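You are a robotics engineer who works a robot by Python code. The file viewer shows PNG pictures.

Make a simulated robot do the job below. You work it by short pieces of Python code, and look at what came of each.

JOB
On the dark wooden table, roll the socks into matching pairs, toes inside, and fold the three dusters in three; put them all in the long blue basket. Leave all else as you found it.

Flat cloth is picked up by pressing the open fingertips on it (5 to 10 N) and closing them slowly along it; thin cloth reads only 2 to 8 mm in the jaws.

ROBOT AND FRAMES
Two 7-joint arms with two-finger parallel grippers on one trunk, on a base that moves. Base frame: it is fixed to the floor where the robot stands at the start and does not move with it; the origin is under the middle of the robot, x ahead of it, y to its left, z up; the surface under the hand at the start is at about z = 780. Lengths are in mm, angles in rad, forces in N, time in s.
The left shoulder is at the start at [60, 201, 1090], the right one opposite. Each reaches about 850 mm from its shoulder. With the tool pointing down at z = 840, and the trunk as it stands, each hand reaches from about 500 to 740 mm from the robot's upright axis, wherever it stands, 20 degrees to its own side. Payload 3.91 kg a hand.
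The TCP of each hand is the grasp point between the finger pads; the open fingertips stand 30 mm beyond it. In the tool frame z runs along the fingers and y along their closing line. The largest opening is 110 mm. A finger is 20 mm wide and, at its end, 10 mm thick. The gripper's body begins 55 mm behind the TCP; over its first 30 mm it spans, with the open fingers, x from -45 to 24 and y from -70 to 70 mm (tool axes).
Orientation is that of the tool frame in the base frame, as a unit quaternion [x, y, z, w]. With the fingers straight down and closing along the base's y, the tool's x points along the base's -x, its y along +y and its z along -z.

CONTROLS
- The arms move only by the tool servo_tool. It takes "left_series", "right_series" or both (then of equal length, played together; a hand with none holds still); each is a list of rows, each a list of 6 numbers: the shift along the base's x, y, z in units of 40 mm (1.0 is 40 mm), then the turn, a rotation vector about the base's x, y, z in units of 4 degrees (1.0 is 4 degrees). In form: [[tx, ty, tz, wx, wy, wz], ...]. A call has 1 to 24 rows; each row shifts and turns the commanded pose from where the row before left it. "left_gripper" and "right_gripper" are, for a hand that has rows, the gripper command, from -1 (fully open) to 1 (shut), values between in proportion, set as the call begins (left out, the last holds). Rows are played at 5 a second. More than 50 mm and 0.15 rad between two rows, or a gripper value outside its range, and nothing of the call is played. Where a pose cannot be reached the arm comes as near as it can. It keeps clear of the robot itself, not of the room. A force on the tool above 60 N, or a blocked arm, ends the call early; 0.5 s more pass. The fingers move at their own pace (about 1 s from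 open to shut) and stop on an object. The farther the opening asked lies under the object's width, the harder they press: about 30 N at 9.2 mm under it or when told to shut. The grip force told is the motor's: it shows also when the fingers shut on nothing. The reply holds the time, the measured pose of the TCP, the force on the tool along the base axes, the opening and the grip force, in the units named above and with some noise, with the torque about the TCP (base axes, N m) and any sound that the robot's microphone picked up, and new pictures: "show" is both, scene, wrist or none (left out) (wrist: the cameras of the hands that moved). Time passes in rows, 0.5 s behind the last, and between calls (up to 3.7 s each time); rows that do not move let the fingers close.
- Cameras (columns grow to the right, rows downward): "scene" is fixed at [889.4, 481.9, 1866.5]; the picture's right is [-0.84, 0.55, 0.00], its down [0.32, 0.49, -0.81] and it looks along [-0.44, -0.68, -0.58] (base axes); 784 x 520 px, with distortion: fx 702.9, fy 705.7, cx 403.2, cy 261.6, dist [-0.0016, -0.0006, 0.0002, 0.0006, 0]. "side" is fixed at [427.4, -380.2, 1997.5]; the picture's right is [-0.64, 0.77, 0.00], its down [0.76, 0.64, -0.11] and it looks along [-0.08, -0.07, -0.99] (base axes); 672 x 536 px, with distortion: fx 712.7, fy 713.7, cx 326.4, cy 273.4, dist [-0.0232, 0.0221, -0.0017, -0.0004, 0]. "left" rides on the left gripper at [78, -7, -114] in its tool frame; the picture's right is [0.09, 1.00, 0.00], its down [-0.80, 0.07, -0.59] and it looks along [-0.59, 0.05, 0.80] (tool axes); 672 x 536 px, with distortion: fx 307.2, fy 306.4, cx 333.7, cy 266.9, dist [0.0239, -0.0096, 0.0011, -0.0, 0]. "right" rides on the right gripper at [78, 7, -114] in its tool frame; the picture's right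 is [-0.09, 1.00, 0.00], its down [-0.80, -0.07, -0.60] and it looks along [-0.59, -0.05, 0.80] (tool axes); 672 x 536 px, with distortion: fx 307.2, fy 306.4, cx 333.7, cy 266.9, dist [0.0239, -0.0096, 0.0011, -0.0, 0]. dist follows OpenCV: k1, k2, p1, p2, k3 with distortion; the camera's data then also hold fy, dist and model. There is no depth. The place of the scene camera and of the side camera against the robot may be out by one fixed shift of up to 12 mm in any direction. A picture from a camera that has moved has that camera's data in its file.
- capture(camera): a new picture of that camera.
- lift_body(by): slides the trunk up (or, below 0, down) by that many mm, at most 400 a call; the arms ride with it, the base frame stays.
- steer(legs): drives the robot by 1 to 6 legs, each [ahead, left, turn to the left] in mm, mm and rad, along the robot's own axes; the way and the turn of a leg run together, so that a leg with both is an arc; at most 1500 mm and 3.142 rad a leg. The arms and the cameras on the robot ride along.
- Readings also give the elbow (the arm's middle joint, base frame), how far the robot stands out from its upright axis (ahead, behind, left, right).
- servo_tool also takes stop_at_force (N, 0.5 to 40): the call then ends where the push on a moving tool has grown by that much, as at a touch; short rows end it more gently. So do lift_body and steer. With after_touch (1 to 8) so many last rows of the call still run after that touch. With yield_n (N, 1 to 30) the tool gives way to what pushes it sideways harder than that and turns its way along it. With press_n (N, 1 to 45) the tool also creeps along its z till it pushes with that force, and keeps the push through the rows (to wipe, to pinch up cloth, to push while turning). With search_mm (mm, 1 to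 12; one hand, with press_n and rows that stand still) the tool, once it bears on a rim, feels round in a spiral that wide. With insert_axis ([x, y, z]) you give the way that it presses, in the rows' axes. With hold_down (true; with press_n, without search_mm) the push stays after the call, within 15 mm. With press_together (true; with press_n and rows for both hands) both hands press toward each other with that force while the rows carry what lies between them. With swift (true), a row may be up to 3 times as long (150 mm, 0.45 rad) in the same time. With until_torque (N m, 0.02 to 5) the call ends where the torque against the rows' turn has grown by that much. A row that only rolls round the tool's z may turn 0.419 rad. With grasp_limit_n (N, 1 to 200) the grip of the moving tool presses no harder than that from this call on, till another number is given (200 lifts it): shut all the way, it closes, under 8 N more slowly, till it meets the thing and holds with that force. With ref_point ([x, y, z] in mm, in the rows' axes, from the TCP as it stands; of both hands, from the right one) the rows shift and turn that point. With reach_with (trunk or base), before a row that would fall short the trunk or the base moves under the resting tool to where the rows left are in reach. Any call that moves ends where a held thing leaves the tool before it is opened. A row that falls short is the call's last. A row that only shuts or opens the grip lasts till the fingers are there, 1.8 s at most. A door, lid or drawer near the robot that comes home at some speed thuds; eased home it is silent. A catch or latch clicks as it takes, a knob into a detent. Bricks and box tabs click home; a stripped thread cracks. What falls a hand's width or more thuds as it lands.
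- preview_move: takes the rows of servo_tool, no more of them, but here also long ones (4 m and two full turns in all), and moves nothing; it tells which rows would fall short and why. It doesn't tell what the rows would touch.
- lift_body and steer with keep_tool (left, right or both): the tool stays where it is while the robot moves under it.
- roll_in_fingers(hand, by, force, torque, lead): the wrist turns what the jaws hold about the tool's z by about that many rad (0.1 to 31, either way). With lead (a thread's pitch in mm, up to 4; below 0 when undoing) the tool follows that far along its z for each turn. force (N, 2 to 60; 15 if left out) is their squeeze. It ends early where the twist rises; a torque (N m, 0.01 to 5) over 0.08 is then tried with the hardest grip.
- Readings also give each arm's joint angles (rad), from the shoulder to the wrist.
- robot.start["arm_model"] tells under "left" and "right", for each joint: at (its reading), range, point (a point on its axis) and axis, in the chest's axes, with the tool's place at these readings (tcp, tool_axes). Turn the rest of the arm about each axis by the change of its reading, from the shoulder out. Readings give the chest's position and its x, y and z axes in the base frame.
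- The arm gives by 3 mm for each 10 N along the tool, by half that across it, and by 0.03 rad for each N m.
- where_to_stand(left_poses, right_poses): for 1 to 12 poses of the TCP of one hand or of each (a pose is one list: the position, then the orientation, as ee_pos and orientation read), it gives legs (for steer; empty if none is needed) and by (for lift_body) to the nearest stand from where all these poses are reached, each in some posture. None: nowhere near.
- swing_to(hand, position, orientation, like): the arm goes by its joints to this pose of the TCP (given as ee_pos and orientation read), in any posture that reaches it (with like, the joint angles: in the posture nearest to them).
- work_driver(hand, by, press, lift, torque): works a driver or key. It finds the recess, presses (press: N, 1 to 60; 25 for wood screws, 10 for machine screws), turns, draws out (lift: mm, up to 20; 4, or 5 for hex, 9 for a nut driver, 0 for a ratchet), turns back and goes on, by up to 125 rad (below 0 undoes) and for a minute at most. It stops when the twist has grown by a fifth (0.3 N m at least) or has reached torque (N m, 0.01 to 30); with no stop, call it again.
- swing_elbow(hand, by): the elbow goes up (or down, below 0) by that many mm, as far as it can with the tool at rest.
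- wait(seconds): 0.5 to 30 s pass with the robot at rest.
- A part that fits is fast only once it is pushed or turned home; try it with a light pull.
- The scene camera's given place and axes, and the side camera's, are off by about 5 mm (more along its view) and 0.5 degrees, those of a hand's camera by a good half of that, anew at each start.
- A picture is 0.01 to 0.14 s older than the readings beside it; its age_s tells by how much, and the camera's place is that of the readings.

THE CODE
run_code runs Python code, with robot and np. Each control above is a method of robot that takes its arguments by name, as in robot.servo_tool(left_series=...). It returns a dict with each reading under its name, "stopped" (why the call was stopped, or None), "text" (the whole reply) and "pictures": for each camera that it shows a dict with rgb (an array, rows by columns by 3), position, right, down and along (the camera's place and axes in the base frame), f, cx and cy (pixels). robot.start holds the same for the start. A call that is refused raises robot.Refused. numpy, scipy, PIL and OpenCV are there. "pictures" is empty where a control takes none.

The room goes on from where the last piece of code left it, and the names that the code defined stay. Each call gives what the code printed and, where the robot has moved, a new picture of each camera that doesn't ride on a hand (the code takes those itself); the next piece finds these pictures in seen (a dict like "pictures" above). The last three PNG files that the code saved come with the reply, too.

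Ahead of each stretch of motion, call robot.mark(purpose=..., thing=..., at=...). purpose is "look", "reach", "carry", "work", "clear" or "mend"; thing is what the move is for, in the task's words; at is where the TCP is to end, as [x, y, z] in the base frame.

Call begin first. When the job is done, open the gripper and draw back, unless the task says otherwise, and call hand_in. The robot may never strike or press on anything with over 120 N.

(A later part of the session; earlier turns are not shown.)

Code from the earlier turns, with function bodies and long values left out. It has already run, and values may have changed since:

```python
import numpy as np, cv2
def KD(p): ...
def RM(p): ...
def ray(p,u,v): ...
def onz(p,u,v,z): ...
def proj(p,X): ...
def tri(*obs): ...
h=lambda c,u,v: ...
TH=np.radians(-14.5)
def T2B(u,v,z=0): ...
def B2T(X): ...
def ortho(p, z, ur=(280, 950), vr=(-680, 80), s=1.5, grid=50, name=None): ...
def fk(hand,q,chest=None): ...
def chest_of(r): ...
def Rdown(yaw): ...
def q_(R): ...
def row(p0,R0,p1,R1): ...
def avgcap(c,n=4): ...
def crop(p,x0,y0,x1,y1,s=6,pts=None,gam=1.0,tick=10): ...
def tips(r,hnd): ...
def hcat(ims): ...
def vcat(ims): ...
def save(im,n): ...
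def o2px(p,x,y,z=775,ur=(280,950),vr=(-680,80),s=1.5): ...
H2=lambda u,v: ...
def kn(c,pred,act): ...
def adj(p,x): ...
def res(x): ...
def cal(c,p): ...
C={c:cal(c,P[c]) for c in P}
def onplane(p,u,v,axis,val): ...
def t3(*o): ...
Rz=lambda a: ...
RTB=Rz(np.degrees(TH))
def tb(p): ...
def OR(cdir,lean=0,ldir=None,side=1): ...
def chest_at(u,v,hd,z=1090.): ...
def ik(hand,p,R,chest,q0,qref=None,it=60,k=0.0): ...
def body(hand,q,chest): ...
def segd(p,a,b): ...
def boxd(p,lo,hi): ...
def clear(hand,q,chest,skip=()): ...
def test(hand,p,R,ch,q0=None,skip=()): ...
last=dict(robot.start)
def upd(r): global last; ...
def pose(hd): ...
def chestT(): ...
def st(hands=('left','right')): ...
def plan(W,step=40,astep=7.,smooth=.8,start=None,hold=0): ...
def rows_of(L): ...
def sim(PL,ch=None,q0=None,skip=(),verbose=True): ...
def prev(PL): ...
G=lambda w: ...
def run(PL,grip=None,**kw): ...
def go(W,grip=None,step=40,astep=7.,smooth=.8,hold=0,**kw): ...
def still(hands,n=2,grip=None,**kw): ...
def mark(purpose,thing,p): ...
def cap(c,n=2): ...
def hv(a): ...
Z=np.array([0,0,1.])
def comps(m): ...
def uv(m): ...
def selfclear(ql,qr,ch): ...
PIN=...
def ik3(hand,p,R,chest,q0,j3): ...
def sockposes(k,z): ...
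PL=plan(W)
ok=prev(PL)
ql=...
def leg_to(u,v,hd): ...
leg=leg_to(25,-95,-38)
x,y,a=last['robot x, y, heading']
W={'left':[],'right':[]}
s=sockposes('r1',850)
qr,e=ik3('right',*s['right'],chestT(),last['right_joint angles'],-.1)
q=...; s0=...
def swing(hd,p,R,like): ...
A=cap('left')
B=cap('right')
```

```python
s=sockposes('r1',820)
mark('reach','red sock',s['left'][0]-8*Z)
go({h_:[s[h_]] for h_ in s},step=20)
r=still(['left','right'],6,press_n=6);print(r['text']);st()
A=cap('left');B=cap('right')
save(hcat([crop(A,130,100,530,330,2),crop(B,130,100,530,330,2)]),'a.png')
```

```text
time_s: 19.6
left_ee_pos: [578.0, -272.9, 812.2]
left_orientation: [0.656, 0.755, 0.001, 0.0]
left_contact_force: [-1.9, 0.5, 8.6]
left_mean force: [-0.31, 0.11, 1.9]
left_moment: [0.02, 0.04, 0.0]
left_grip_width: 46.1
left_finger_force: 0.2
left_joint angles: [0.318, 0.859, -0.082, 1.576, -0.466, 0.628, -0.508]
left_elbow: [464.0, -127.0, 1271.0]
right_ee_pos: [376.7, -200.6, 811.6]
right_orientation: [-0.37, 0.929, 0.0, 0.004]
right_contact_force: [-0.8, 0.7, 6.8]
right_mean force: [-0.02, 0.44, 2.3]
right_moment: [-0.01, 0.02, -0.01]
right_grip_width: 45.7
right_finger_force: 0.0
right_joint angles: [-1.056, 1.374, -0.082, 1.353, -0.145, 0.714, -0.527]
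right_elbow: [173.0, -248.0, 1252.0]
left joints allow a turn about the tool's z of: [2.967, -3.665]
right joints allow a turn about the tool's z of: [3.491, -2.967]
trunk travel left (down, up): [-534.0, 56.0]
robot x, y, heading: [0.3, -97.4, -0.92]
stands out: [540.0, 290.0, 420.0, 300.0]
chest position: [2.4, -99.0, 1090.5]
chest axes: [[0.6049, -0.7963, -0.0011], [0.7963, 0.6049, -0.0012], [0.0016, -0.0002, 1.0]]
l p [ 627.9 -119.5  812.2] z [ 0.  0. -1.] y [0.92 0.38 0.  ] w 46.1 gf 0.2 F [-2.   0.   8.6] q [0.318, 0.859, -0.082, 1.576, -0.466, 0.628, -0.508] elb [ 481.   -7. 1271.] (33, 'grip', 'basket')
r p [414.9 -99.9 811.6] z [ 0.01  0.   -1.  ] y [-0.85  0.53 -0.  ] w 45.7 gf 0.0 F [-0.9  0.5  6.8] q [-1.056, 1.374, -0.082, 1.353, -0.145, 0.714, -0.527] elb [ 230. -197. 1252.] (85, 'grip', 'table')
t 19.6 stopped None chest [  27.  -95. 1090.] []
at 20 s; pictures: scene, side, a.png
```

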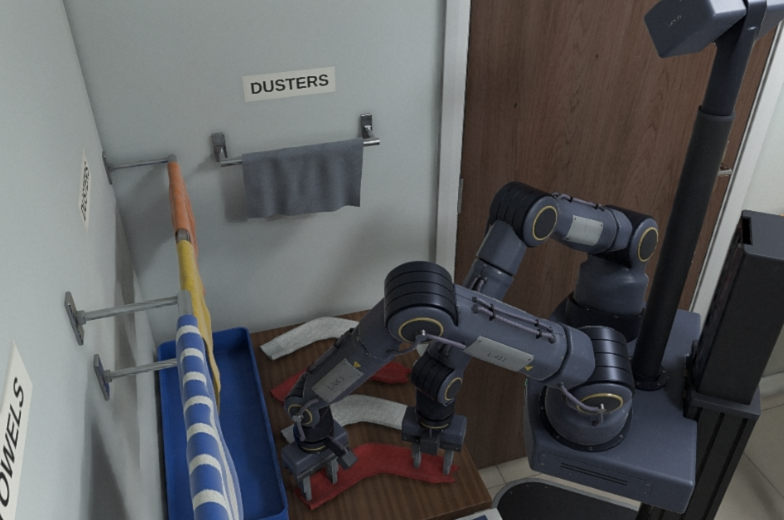

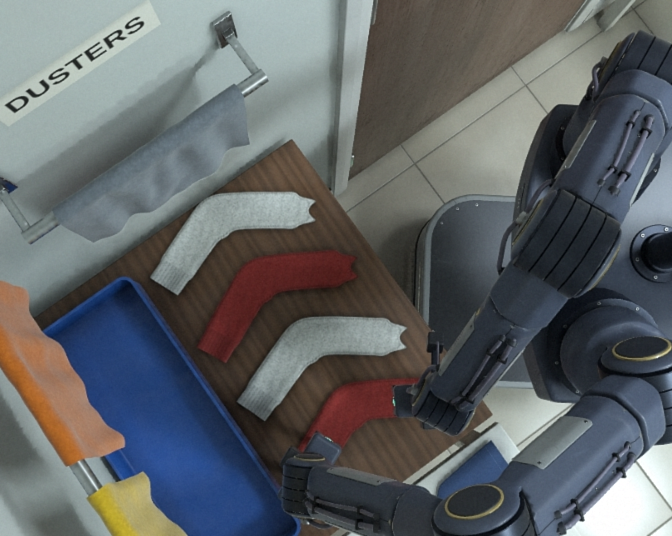

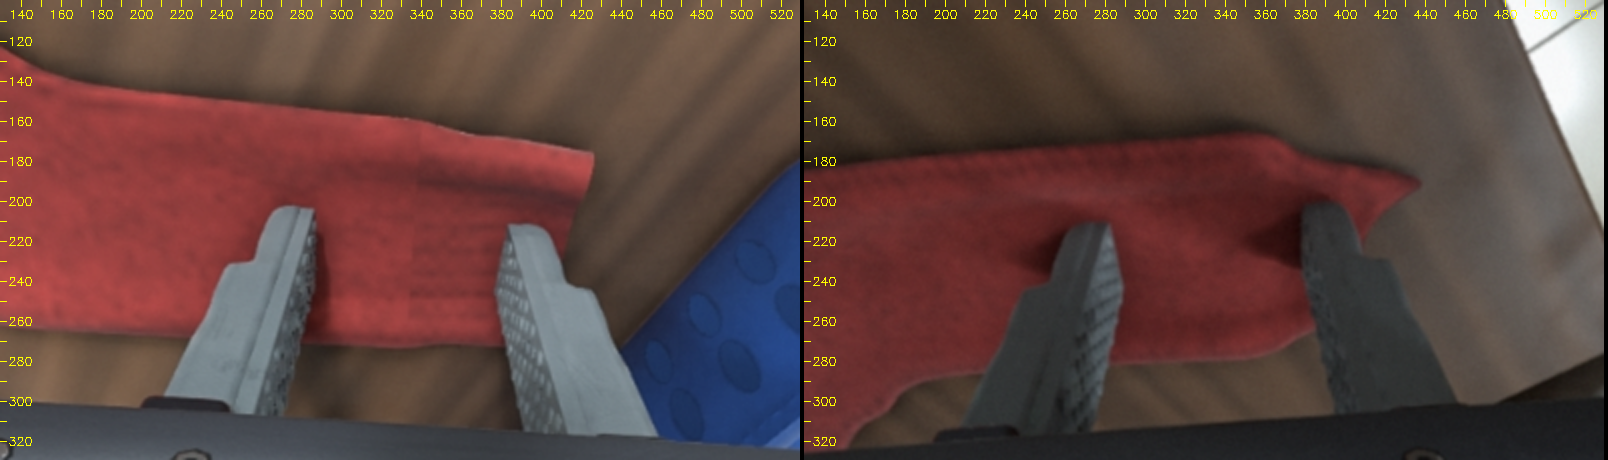

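```python
def trow(d,w=(0,0,0)): return [float(x) for x in np.r_[tb(d)/40,tb(w)/4]]
def view2(name='a.png',hs=('left','right'),box=(110,60,560,340),s=1.8):
    global HC
    HC={h_:cap(h_) for h_ in hs};save(hcat([crop(HC[h_],*box,s,tick=20) for h_ in hs]),name)
mark('work','red sock',pose('left')[0]-18*hv(22.5))
prof=[5,7,6,0,0,0]
r=upd(robot.servo_tool(left_series=[trow(-d*hv(22.5)) for d in prof],right_series=[trow(d*hv(-32)) for d in prof],left_gripper=1,right_gripper=1,press_n=6));st();view2()
save(crop(cap('scene'),260,380,520,520,5),'b.png')
```

```text
l p [ 611.1 -126.6  812.3] z [ 0.01 -0.   -1.  ] y [0.92 0.39 0.  ] w 4.1 gf 5.6 F [-0.3 -0.1  7. ] q [0.281, 0.843, -0.099, 1.641, -0.475, 0.583, -0.461] elb [ 476.  -13. 1278.] (42, 'grip', 'basket')
r p [ 430.5 -109.7  811.7] z [ 0.01  0.   -1.  ] y [-0.85  0.53 -0.  ] w 3.6 gf 30.5 F [-0.7  0.6  6.2] q [-1.023, 1.389, -0.082, 1.3, -0.155, 0.745, -0.557] elb [ 236. -205. 1245.] (85, 'grip', 'table')
t 21.6 stopped None chest [  27.  -95. 1090.] []
at 23 s; pictures: scene, side, a.png, b.png
```

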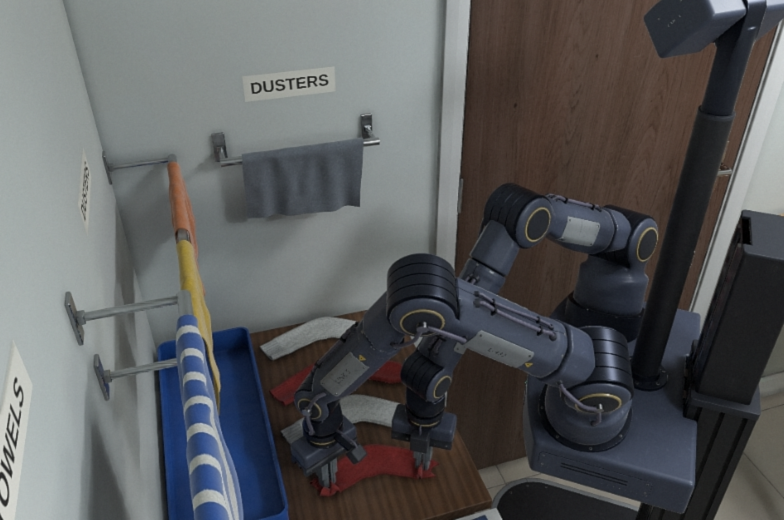

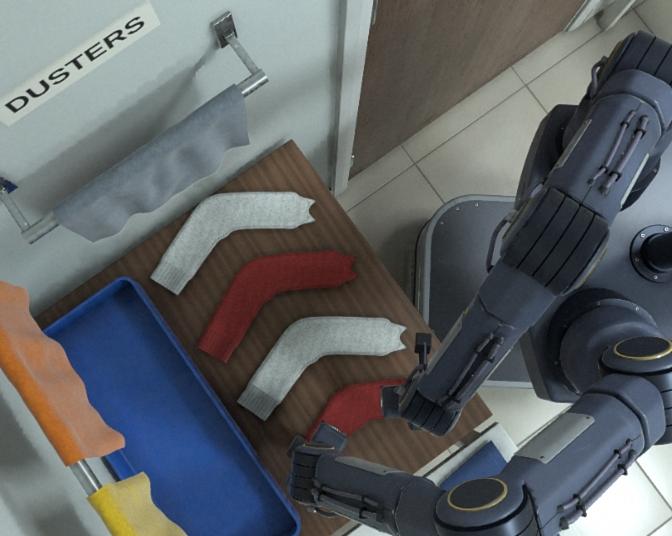

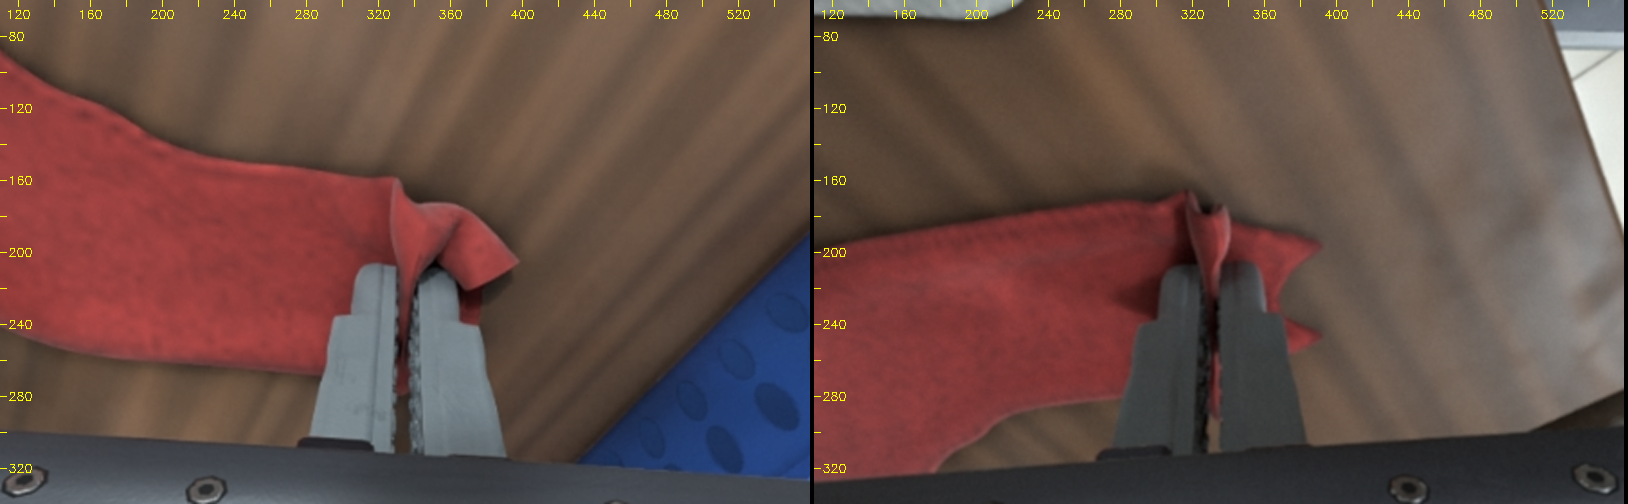

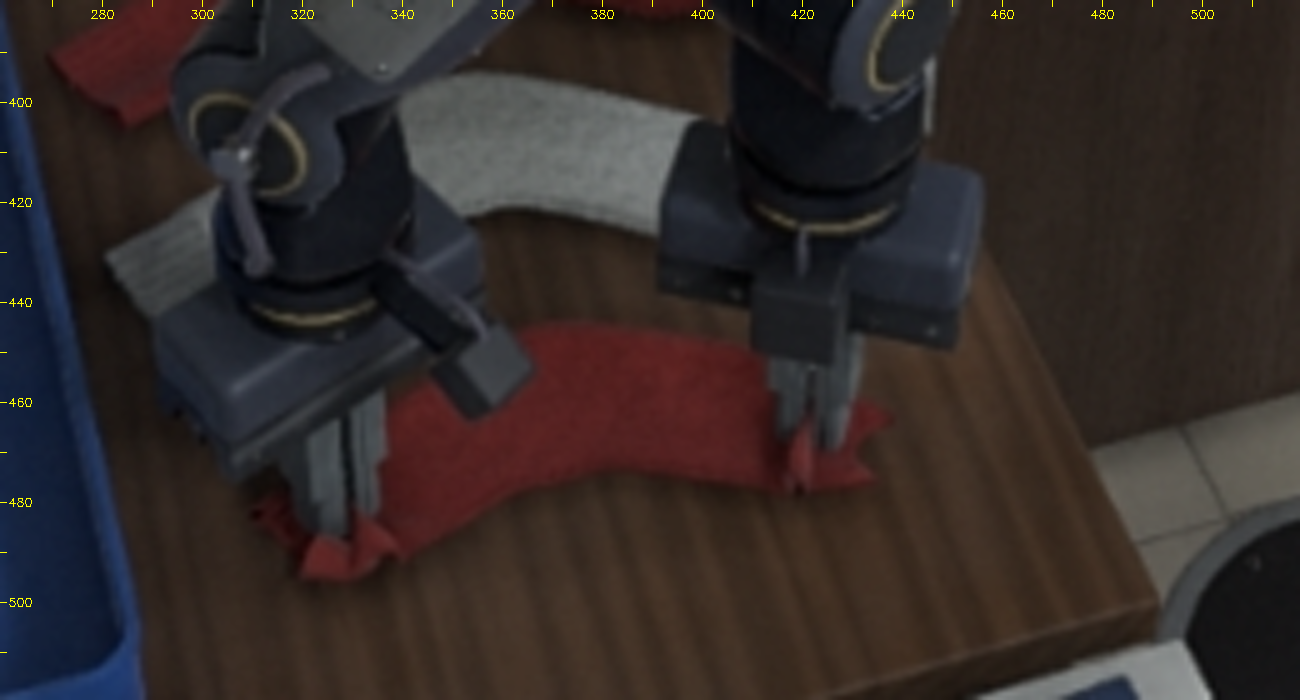

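```python
pl,Rl=pose('left');pr,Rr=pose('right')
tl=pl+[0,-258.5,0];tr_=pr+[0,-266.5,0];Rl2=Rz(1.3)@Rl;Rr2=Rz(1.3)@Rr
W={'left':[(pl+[0,0,85],None),(pl+[0,-50,105],None),(tl+[0,0,105],Rl2)],'right':[(pr+[0,0,85],None),(pr+[0,-50,105],None),(tr_+[0,0,105],Rr2)]}
PL=plan(W,step=30);sim(PL)
if prev(PL):
    mark('carry','red sock',tl+105*Z);run(PL);st();view2(box=(60,20,620,340),s=1.4)
    S=cap('scene');save(crop(S,240,300,480,460,5),'b.png')
```

```text
sim left 14 rows err 0 limit margin 0.84 clear (41, 'grip', 'basket', 0) q [-0.13  1.12 -0.01  0.92 -0.38  1.17 -0.2 ] elb [ 444. -150. 1242.]
sim right 14 rows err 0 limit margin 0.67 clear (83, 'cam', 'grey', 14) q [-0.56  0.99 -0.13  1.44 -0.25  0.89 -1.05] elb [ 186. -375. 1317.]
preview: every row is in reach
l p [ 612.  -384.2  914.2] z [ 0.   -0.01 -1.  ] y [ 0.91  0.4  -0.  ] w 3.9 gf 5.1 F [-0.2  0.  -0.4] q [-0.129, 1.11, -0.012, 0.939, -0.368, 1.155, -0.206] elb [ 442. -149. 1245.] (78, 'wristj', 'grey')
r p [ 429.6 -375.3  913.7] z [ 0.  0. -1.] y [-0.86  0.51 -0.  ] w 3.6 gf 30.4 F [0.3 0.2 0. ] q [-0.576, 0.991, -0.136, 1.449, -0.25, 0.885, -1.031] elb [ 184. -374. 1317.] (86, 'cam', 'grey')
t 26.8 stopped None chest [  28.  -97. 1090.] []
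at 27 s; pictures: scene, side, a.png, b.png
```

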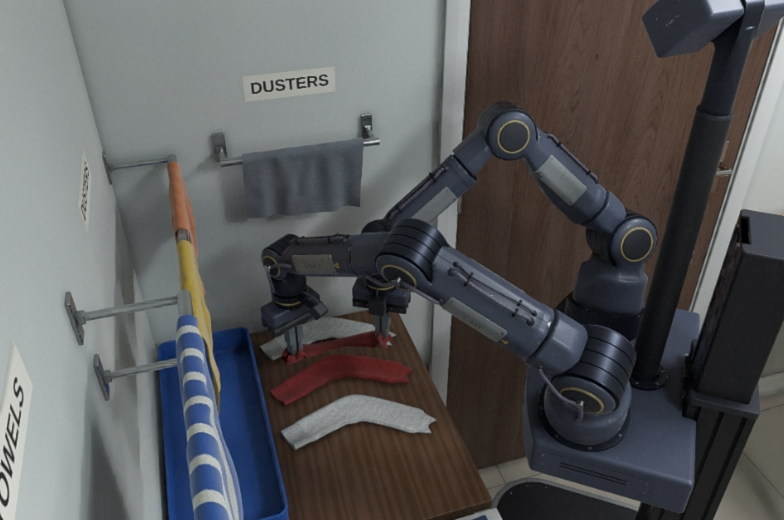

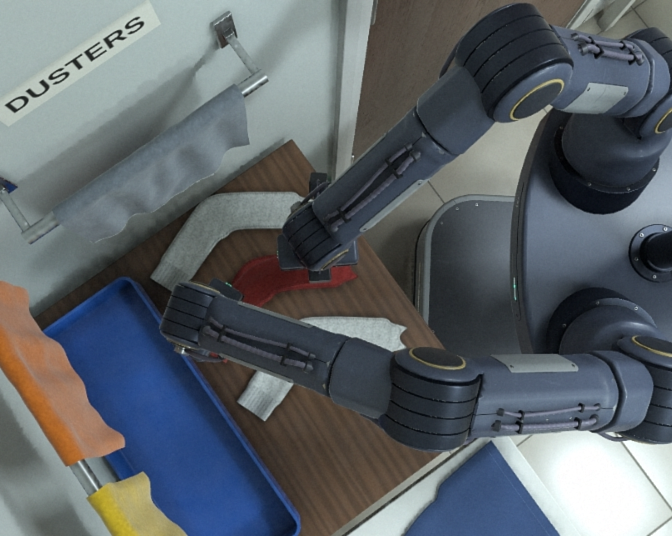

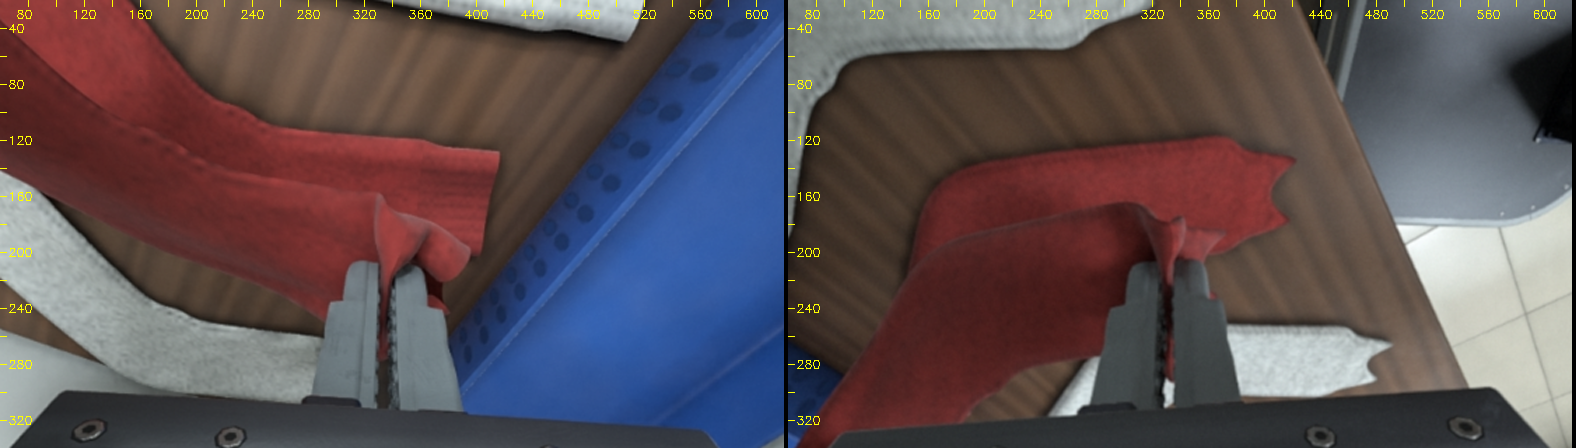

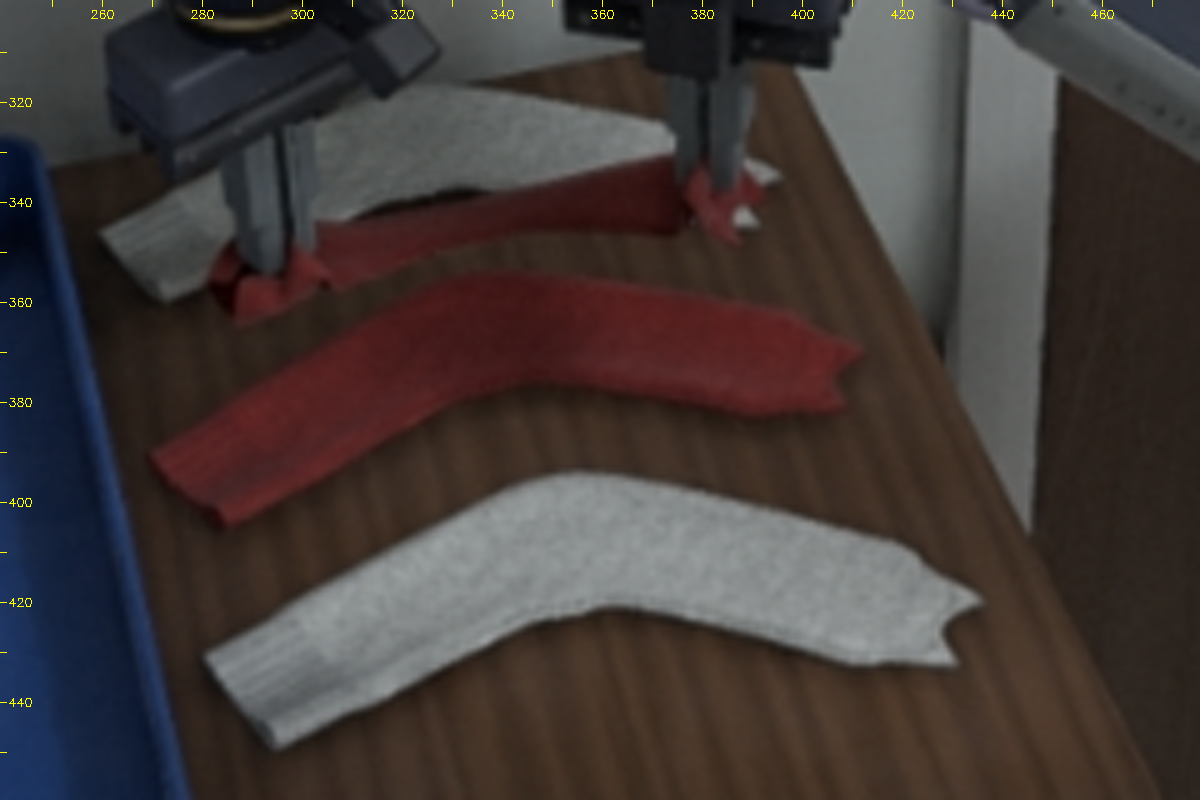

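```python
W={h_:[(t+[0,-20,52],R),(t+[0,-14,30],R),(t+[0,0,5],R)] for h_,t,R in(('left',tl,Rl2),('right',tr_,Rr2))}
mark('carry','red sock',tl+5*Z);go(W,step=[25,14,12]);st();view2(box=(60,20,620,340),s=1.4)
def tab(name='b.png',z=786,ur=(330,700),vr=(-600,-150),s=2,cams=('side','scene')):
    global FC
    FC={c:cap(c) for c in cams};save(hcat([ortho(FC[c],z,ur,vr,s,50) for c in cams]),name)
tab(vr=(-520,-220),s=2.2)
```

```text
l p [ 611.3 -385.5  817.9] z [ 0.  0. -1.] y [0.91 0.4  0.01] w 3.9 gf 5.9 F [-0.2 -0.1  0.6] q [-0.086, 1.281, -0.035, 0.909, -0.382, 1.009, -0.197] elb [ 455. -169. 1191.] (47, 'grip', 'basket')
r p [ 430.6 -376.8  817. ] z [ 0.01  0.01 -1.  ] y [-0.86  0.51 -0.01] w 3.6 gf 30.4 F [0.2 0.1 0.2] q [-0.513, 1.187, -0.14, 1.433, -0.278, 0.689, -1.028] elb [ 225. -381. 1262.] (91, 'grip', 'table')
t 28.9 stopped None chest [  28.  -97. 1090.] []
at 29 s; pictures: scene, side, a.png, b.png
```

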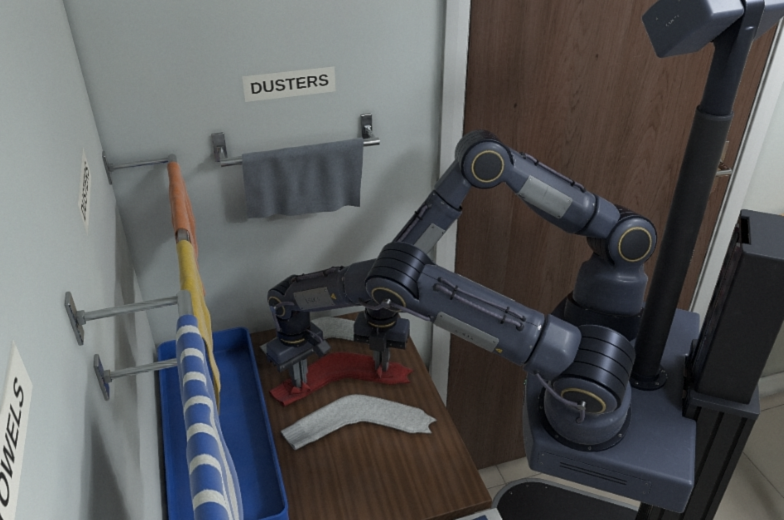

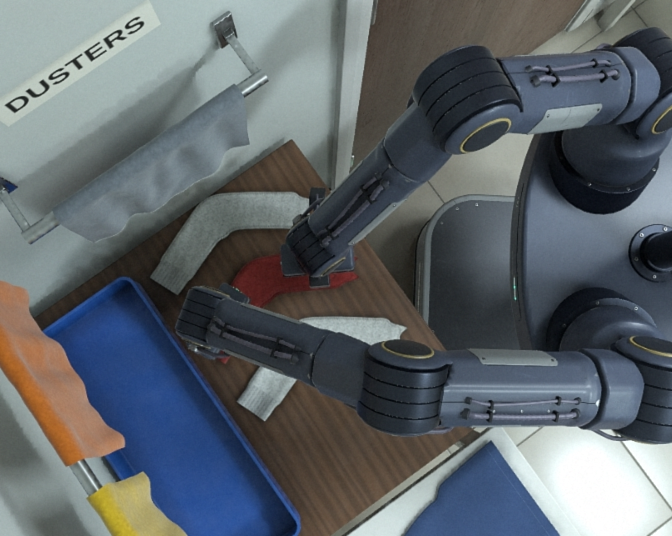

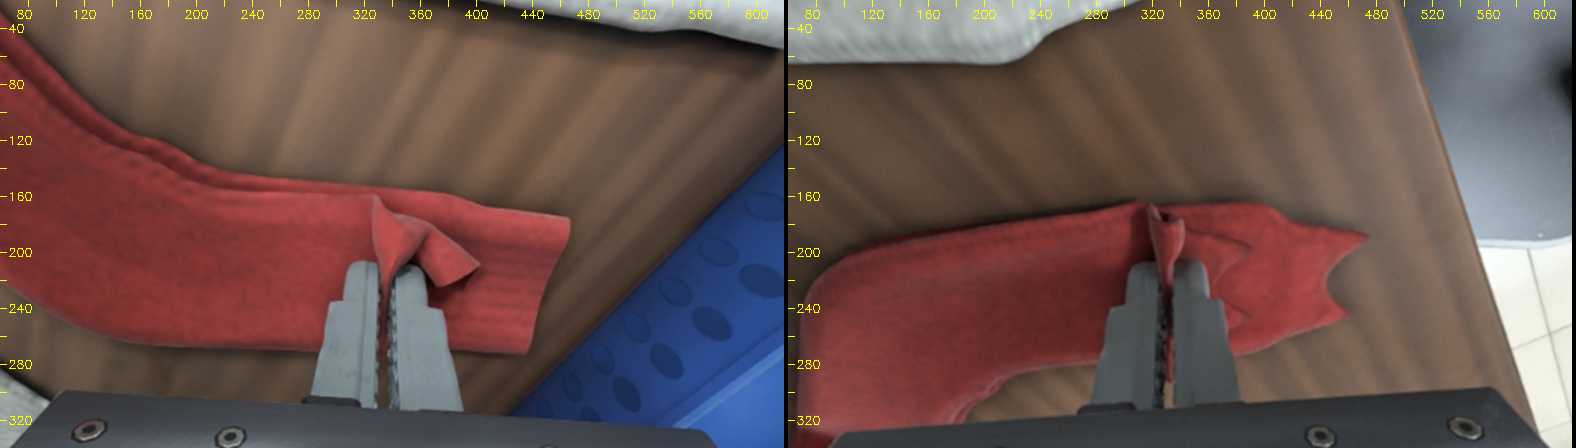

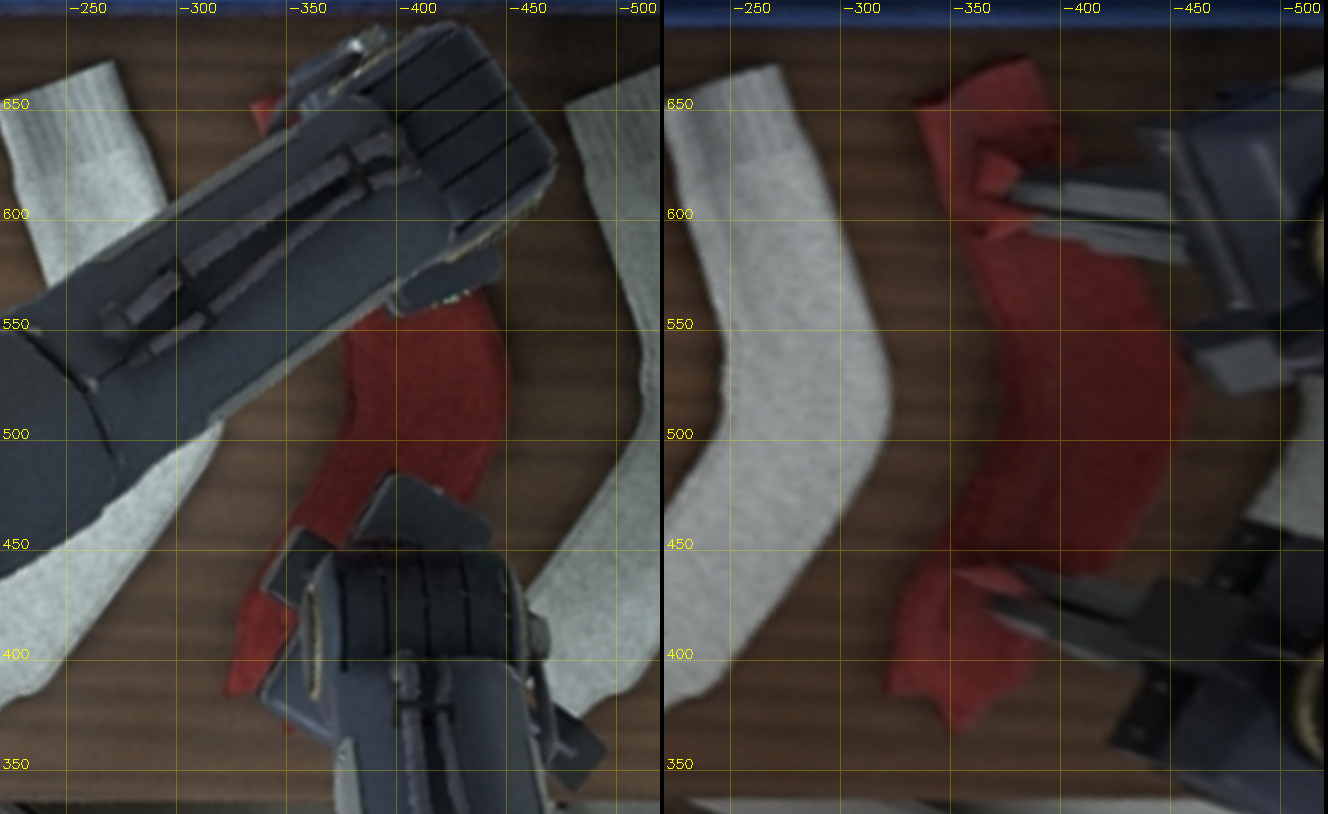

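```python
mark('clear','red sock',pose('left')[0]+18*hv(23.8))
prof=[(4,-1.5),(7,-.5),(7,0),(0,0),(0,0)]
r=upd(robot.servo_tool(left_series=[trow(d*hv(23.8)+z*Z) for d,z in prof],right_series=[trow(-d*hv(-30.7)+z*.7*Z) for d,z in prof],left_gripper=G(46),right_gripper=G(46)));st();view2(box=(60,60,620,340),s=1.4)
```

```text
l p [ 627.5 -378.6  816.1] z [-0.  0. -1.] y [0.91 0.4  0.  ] w 45.7 gf 0.1 F [-0.  -0.2  0.4] q [-0.056, 1.299, -0.03, 0.853, -0.379, 1.037, -0.237] elb [ 461. -165. 1182.] (38, 'grip', 'basket')
r p [ 414.8 -367.9  816. ] z [ 0.01  0.01 -1.  ] y [-0.86  0.51 -0.  ] w 45.6 gf 0.0 F [ 0.2 -0.4  0. ] q [-0.532, 1.164, -0.148, 1.508, -0.283, 0.642, -1.004] elb [ 221. -377. 1270.] (89, 'grip', 'table')
t 30.0 stopped None chest [  28.  -97. 1090.] []
at 30 s; pictures: scene, side, a.png
```

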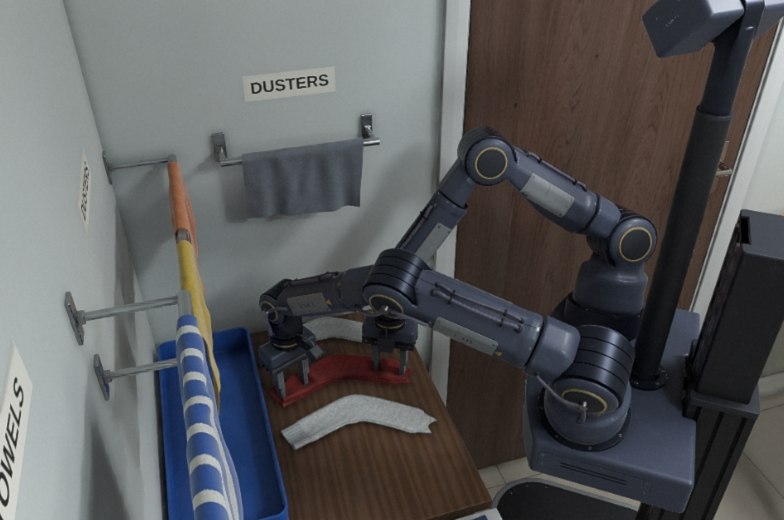

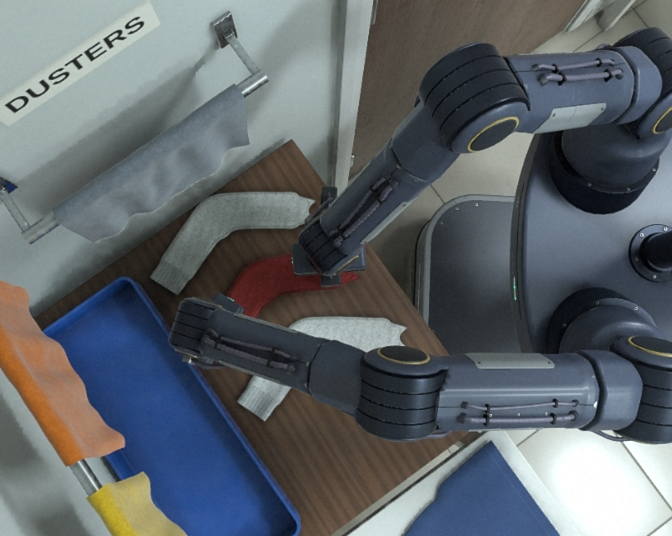

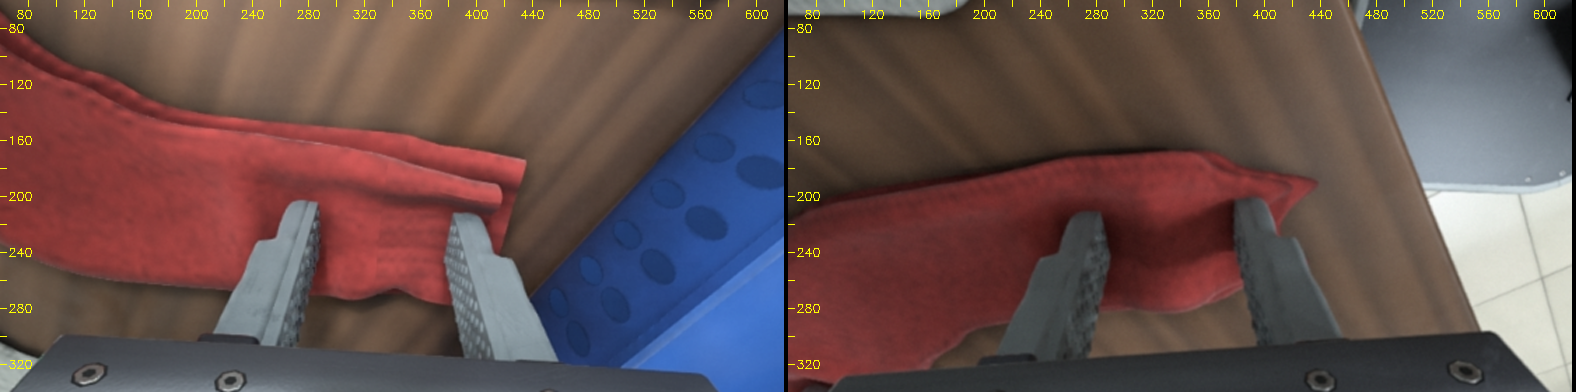

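```python
def tipat(xy,ztip,R):
    "TCP for lowest fingertip corner at height ztip, the fingertip middle over xy"
    p=np.array([xy[0],xy[1],ztip],float)-30*R[:,2];p[2]+=10*abs(R[2,0]);return p
def sockposes(k,z):
    (a,b,c),(d,e,f)=PIN[k];Rl=OR(f,20,f-90,1);Rr=OR(c,10,c-90,-1)
    return {'left':(tipat((d,e+4),z-30,Rl),Rl),'right':(tipat((a,b+3),z-30,Rr),Rr)}
s1=sockposes('g2',840);s2=sockposes('g2',819)
W={h_:[(pose(h_)[0]+32*Z,None),s1[h_],s2[h_]] for h_ in s1}
PL=plan(W,step=[25,35,15]);q=sim(PL);print(selfclear(q['left'],q['right'],chestT()))
if prev(PL):
    mark('reach','grey sock',s2['left'][0]);run(PL);st();view2(box=(60,60,620,340),s=1.4)
```

```text
sim left 8 rows err 0 limit margin 0.6 clear (37, 'grip', 'basket', 0) q [-0.11  1.44  0.07  0.64 -0.35  0.81 -0.28] elb [ 449. -197. 1142.]
sim right 8 rows err 0 limit margin 0.85 clear (34, 'fore', 'grey', 6) q [-0.44  1.21 -0.26  1.3  -0.35  0.83 -1.07] elb [ 228. -401. 1248.]
(49, 'fore', 'wristj')
preview: every row is in reach
l p [ 626.8 -501.5  820.6] z [ 0.12 -0.33 -0.94] y [ 0.94  0.34 -0.  ] w 45.7 gf 0.0 F [-0.3 -0.1  0.1] q [-0.108, 1.431, 0.065, 0.66, -0.347, 0.792, -0.283] elb [ 447. -195. 1146.] (41, 'grip', 'basket')
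r p [ 416.8 -482.5  819.8] z [-0.09 -0.15 -0.98] y [-0.83  0.56 -0.  ] w 45.6 gf 0.0 F [ 0.7 -0.6  0.4] q [-0.452, 1.208, -0.276, 1.311, -0.335, 0.824, -1.072] elb [ 226. -397. 1250.] (43, 'fore', 'grey')
t 32.6 stopped None chest [  28.  -97. 1090.] []
at 33 s; pictures: scene, side, a.png
```

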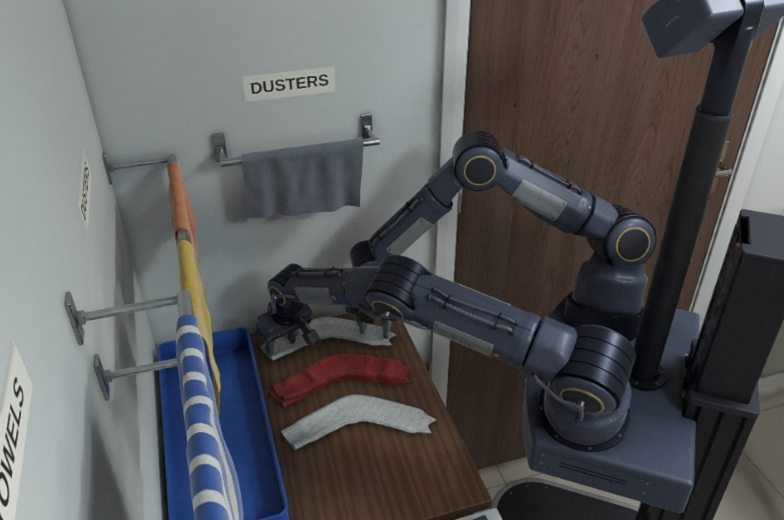

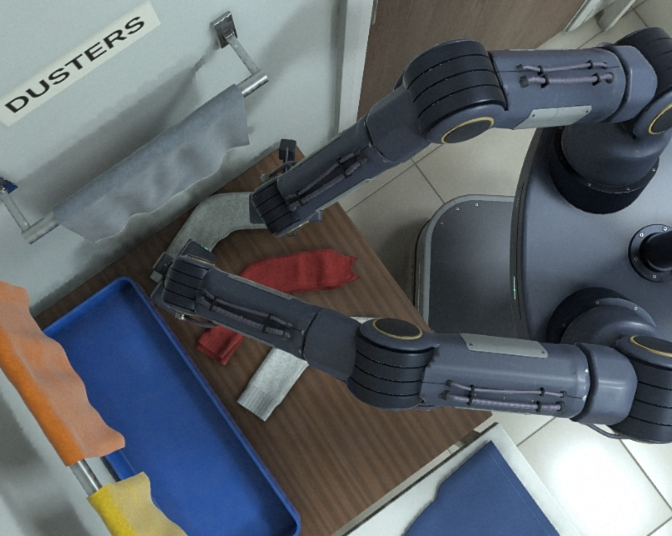

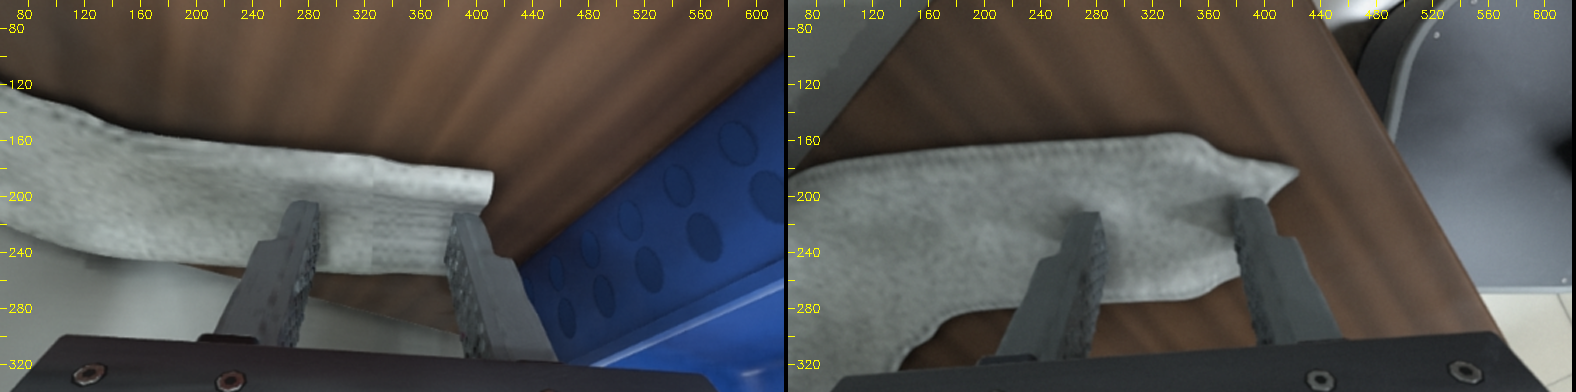

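```python
mark('work','grey sock',pose('left')[0]-22*hv(20)-8*Z)
zr=[[0]*6]*4
r=upd(robot.servo_tool(left_series=[trow(-4*hv(20))]+zr+[[0]*6],right_series=[trow(4*hv(-34))]+zr+[[0]*6],press_n=6));st()
if min(last['left_contact_force'][2],last['right_contact_force'][2])>3.5:
    prof=[5,7,6,0,0,0]
    r=upd(robot.servo_tool(left_series=[trow(-d*hv(20)) for d in prof],right_series=[trow(d*hv(-34)) for d in prof],left_gripper=1,right_gripper=1,press_n=6));st()
view2(box=(60,60,620,340),s=1.4)
```

```text
l p [ 624.5 -506.   813.4] z [ 0.12 -0.33 -0.94] y [ 0.94  0.34 -0.  ] w 45.7 gf 0.0 F [-1.1  1.6  5.7] q [-0.113, 1.463, 0.063, 0.623, -0.347, 0.796, -0.283] elb [ 445. -200. 1137.] (36, 'grip', 'basket')
r p [ 419.8 -485.9  812.4] z [-0.09 -0.14 -0.99] y [-0.83  0.55 -0.  ] w 45.6 gf 0.1 F [-0.1  0.9  7. ] q [-0.436, 1.232, -0.271, 1.281, -0.335, 0.826, -1.08] elb [ 229. -401. 1242.] (40, 'cam', 'rwall')
t 34.0 stopped None chest [  27.  -97. 1090.] []
l p [ 607.9 -512.8  813.4] z [ 0.12 -0.33 -0.94] y [0.94 0.35 0.  ] w 3.7 gf 11.9 F [1.  0.5 5.5] q [-0.143, 1.443, 0.045, 0.689, -0.353, 0.754, -0.232] elb [ 439. -204. 1147.] (47, 'grip', 'basket')
r p [ 435.2 -496.2  812.4] z [-0.09 -0.14 -0.99] y [-0.83  0.55 -0.  ] w 3.7 gf 14.1 F [ 0.4 -0.4  6.5] q [-0.412, 1.264, -0.258, 1.189, -0.33, 0.876, -1.105] elb [ 233. -407. 1230.] (29, 'cam', 'rwall')
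t 35.9 stopped None chest [  28.  -97. 1090.] []
at 36 s; pictures: scene, side, a.png
```

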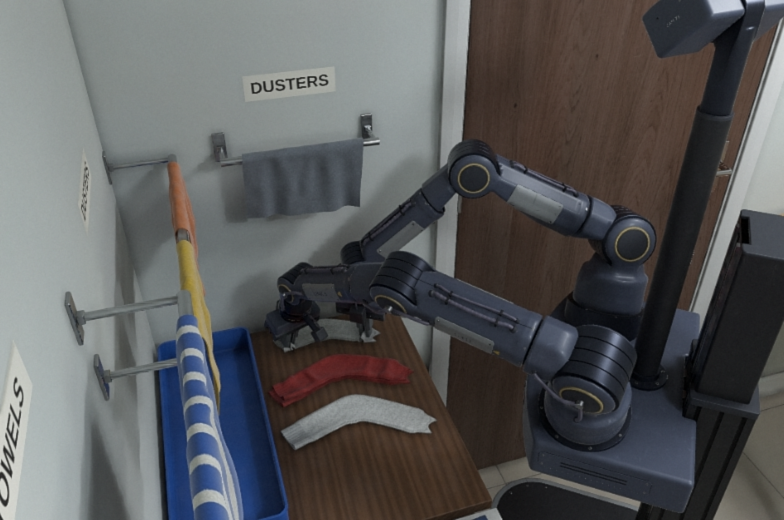

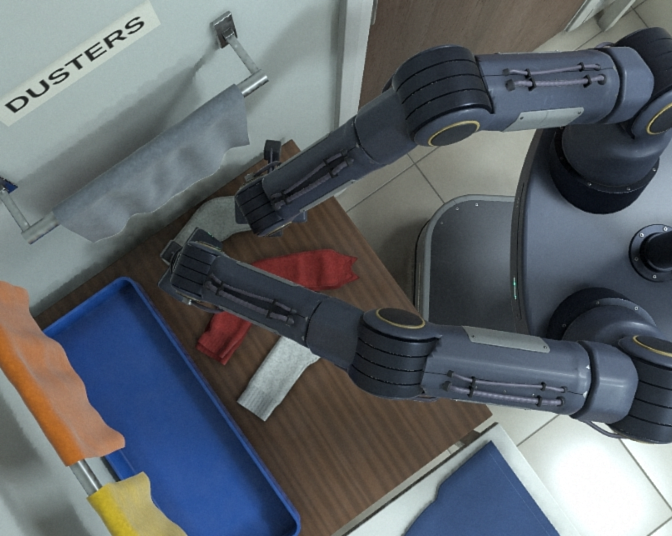

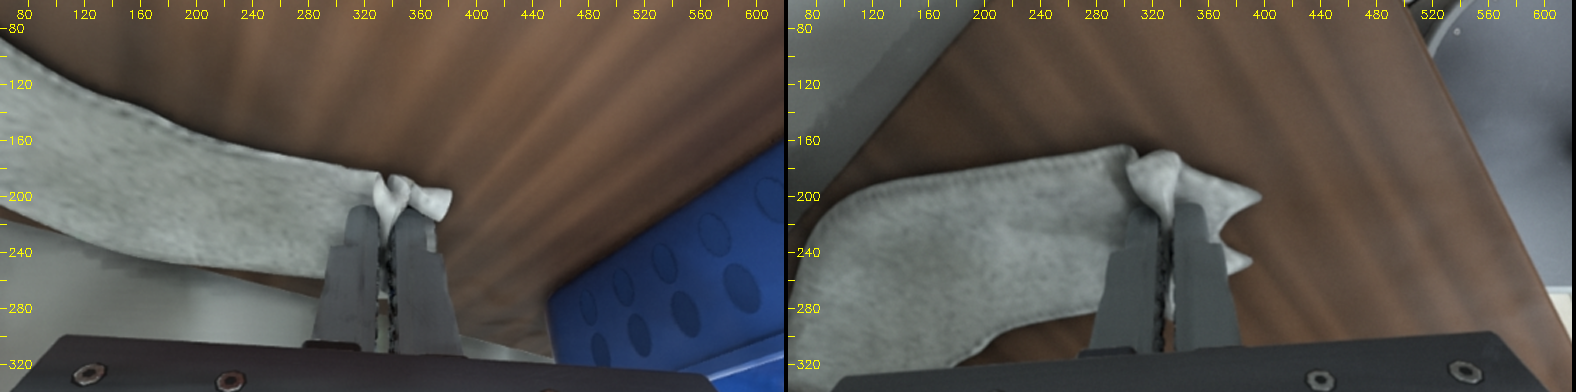

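```python
pl,Rl=pose('left');pr,Rr=pose('right')
tl=pl+[.7,260.5,0];tr_=pr+[1,266,0];Rl2=Rz(-1.5)@Rl;Rr2=Rz(-1.5)@Rr
W={h_:[(p+[0,8,35],None),(p+[0,70,95],None),(t+[0,-55,95],R),(t+[0,-22,52],R),(t+[0,-14,30],R),(t+[0,0,5],R)] for h_,p,t,R in(('left',pl,tl,Rl2),('right',pr,tr_,Rr2))}
PL=plan(W,step=[22,30,32,25,14,12]);sim(PL)
if prev(PL):
    mark('carry','grey sock',tl+5*Z);run(PL);st();view2(box=(60,60,620,340),s=1.4);tab(vr=(-470,-170),s=2.2)
```

```text
sim left 17 rows err 0 limit margin 0.61 clear (46, 'grip', 'basket', 0) q [ 0.26  0.91  0.06  1.63 -0.41  0.3  -0.49] elb [ 486.  -27. 1261.]
sim right 17 rows err 0 limit margin 0.71 clear (27, 'cam', 'rwall', 0) q [-0.89  1.35 -0.19  1.29 -0.23  0.89 -0.63] elb [ 246. -249. 1246.]
preview: every row is in reach
l p [ 608.  -251.2  815.9] z [ 0.11 -0.33 -0.94] y [0.95 0.32 0.  ] w 3.7 gf 12.0 F [-0.1 -0.3  2.1] q [0.26, 0.908, 0.054, 1.635, -0.405, 0.293, -0.494] elb [ 483.  -28. 1261.] (48, 'grip', 'basket')
r p [ 435.9 -229.5  815.6] z [-0.1  -0.14 -0.99] y [-0.82  0.58 -0.  ] w 3.2 gf 29.3 F [-0.1 -0.4  0.4] q [-0.901, 1.358, -0.194, 1.293, -0.213, 0.89, -0.635] elb [ 245. -247. 1245.] (86, 'grip', 'table')
t 39.8 stopped None chest [  28.  -96. 1089.] []
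at 40 s; pictures: scene, side, a.png, b.png
```

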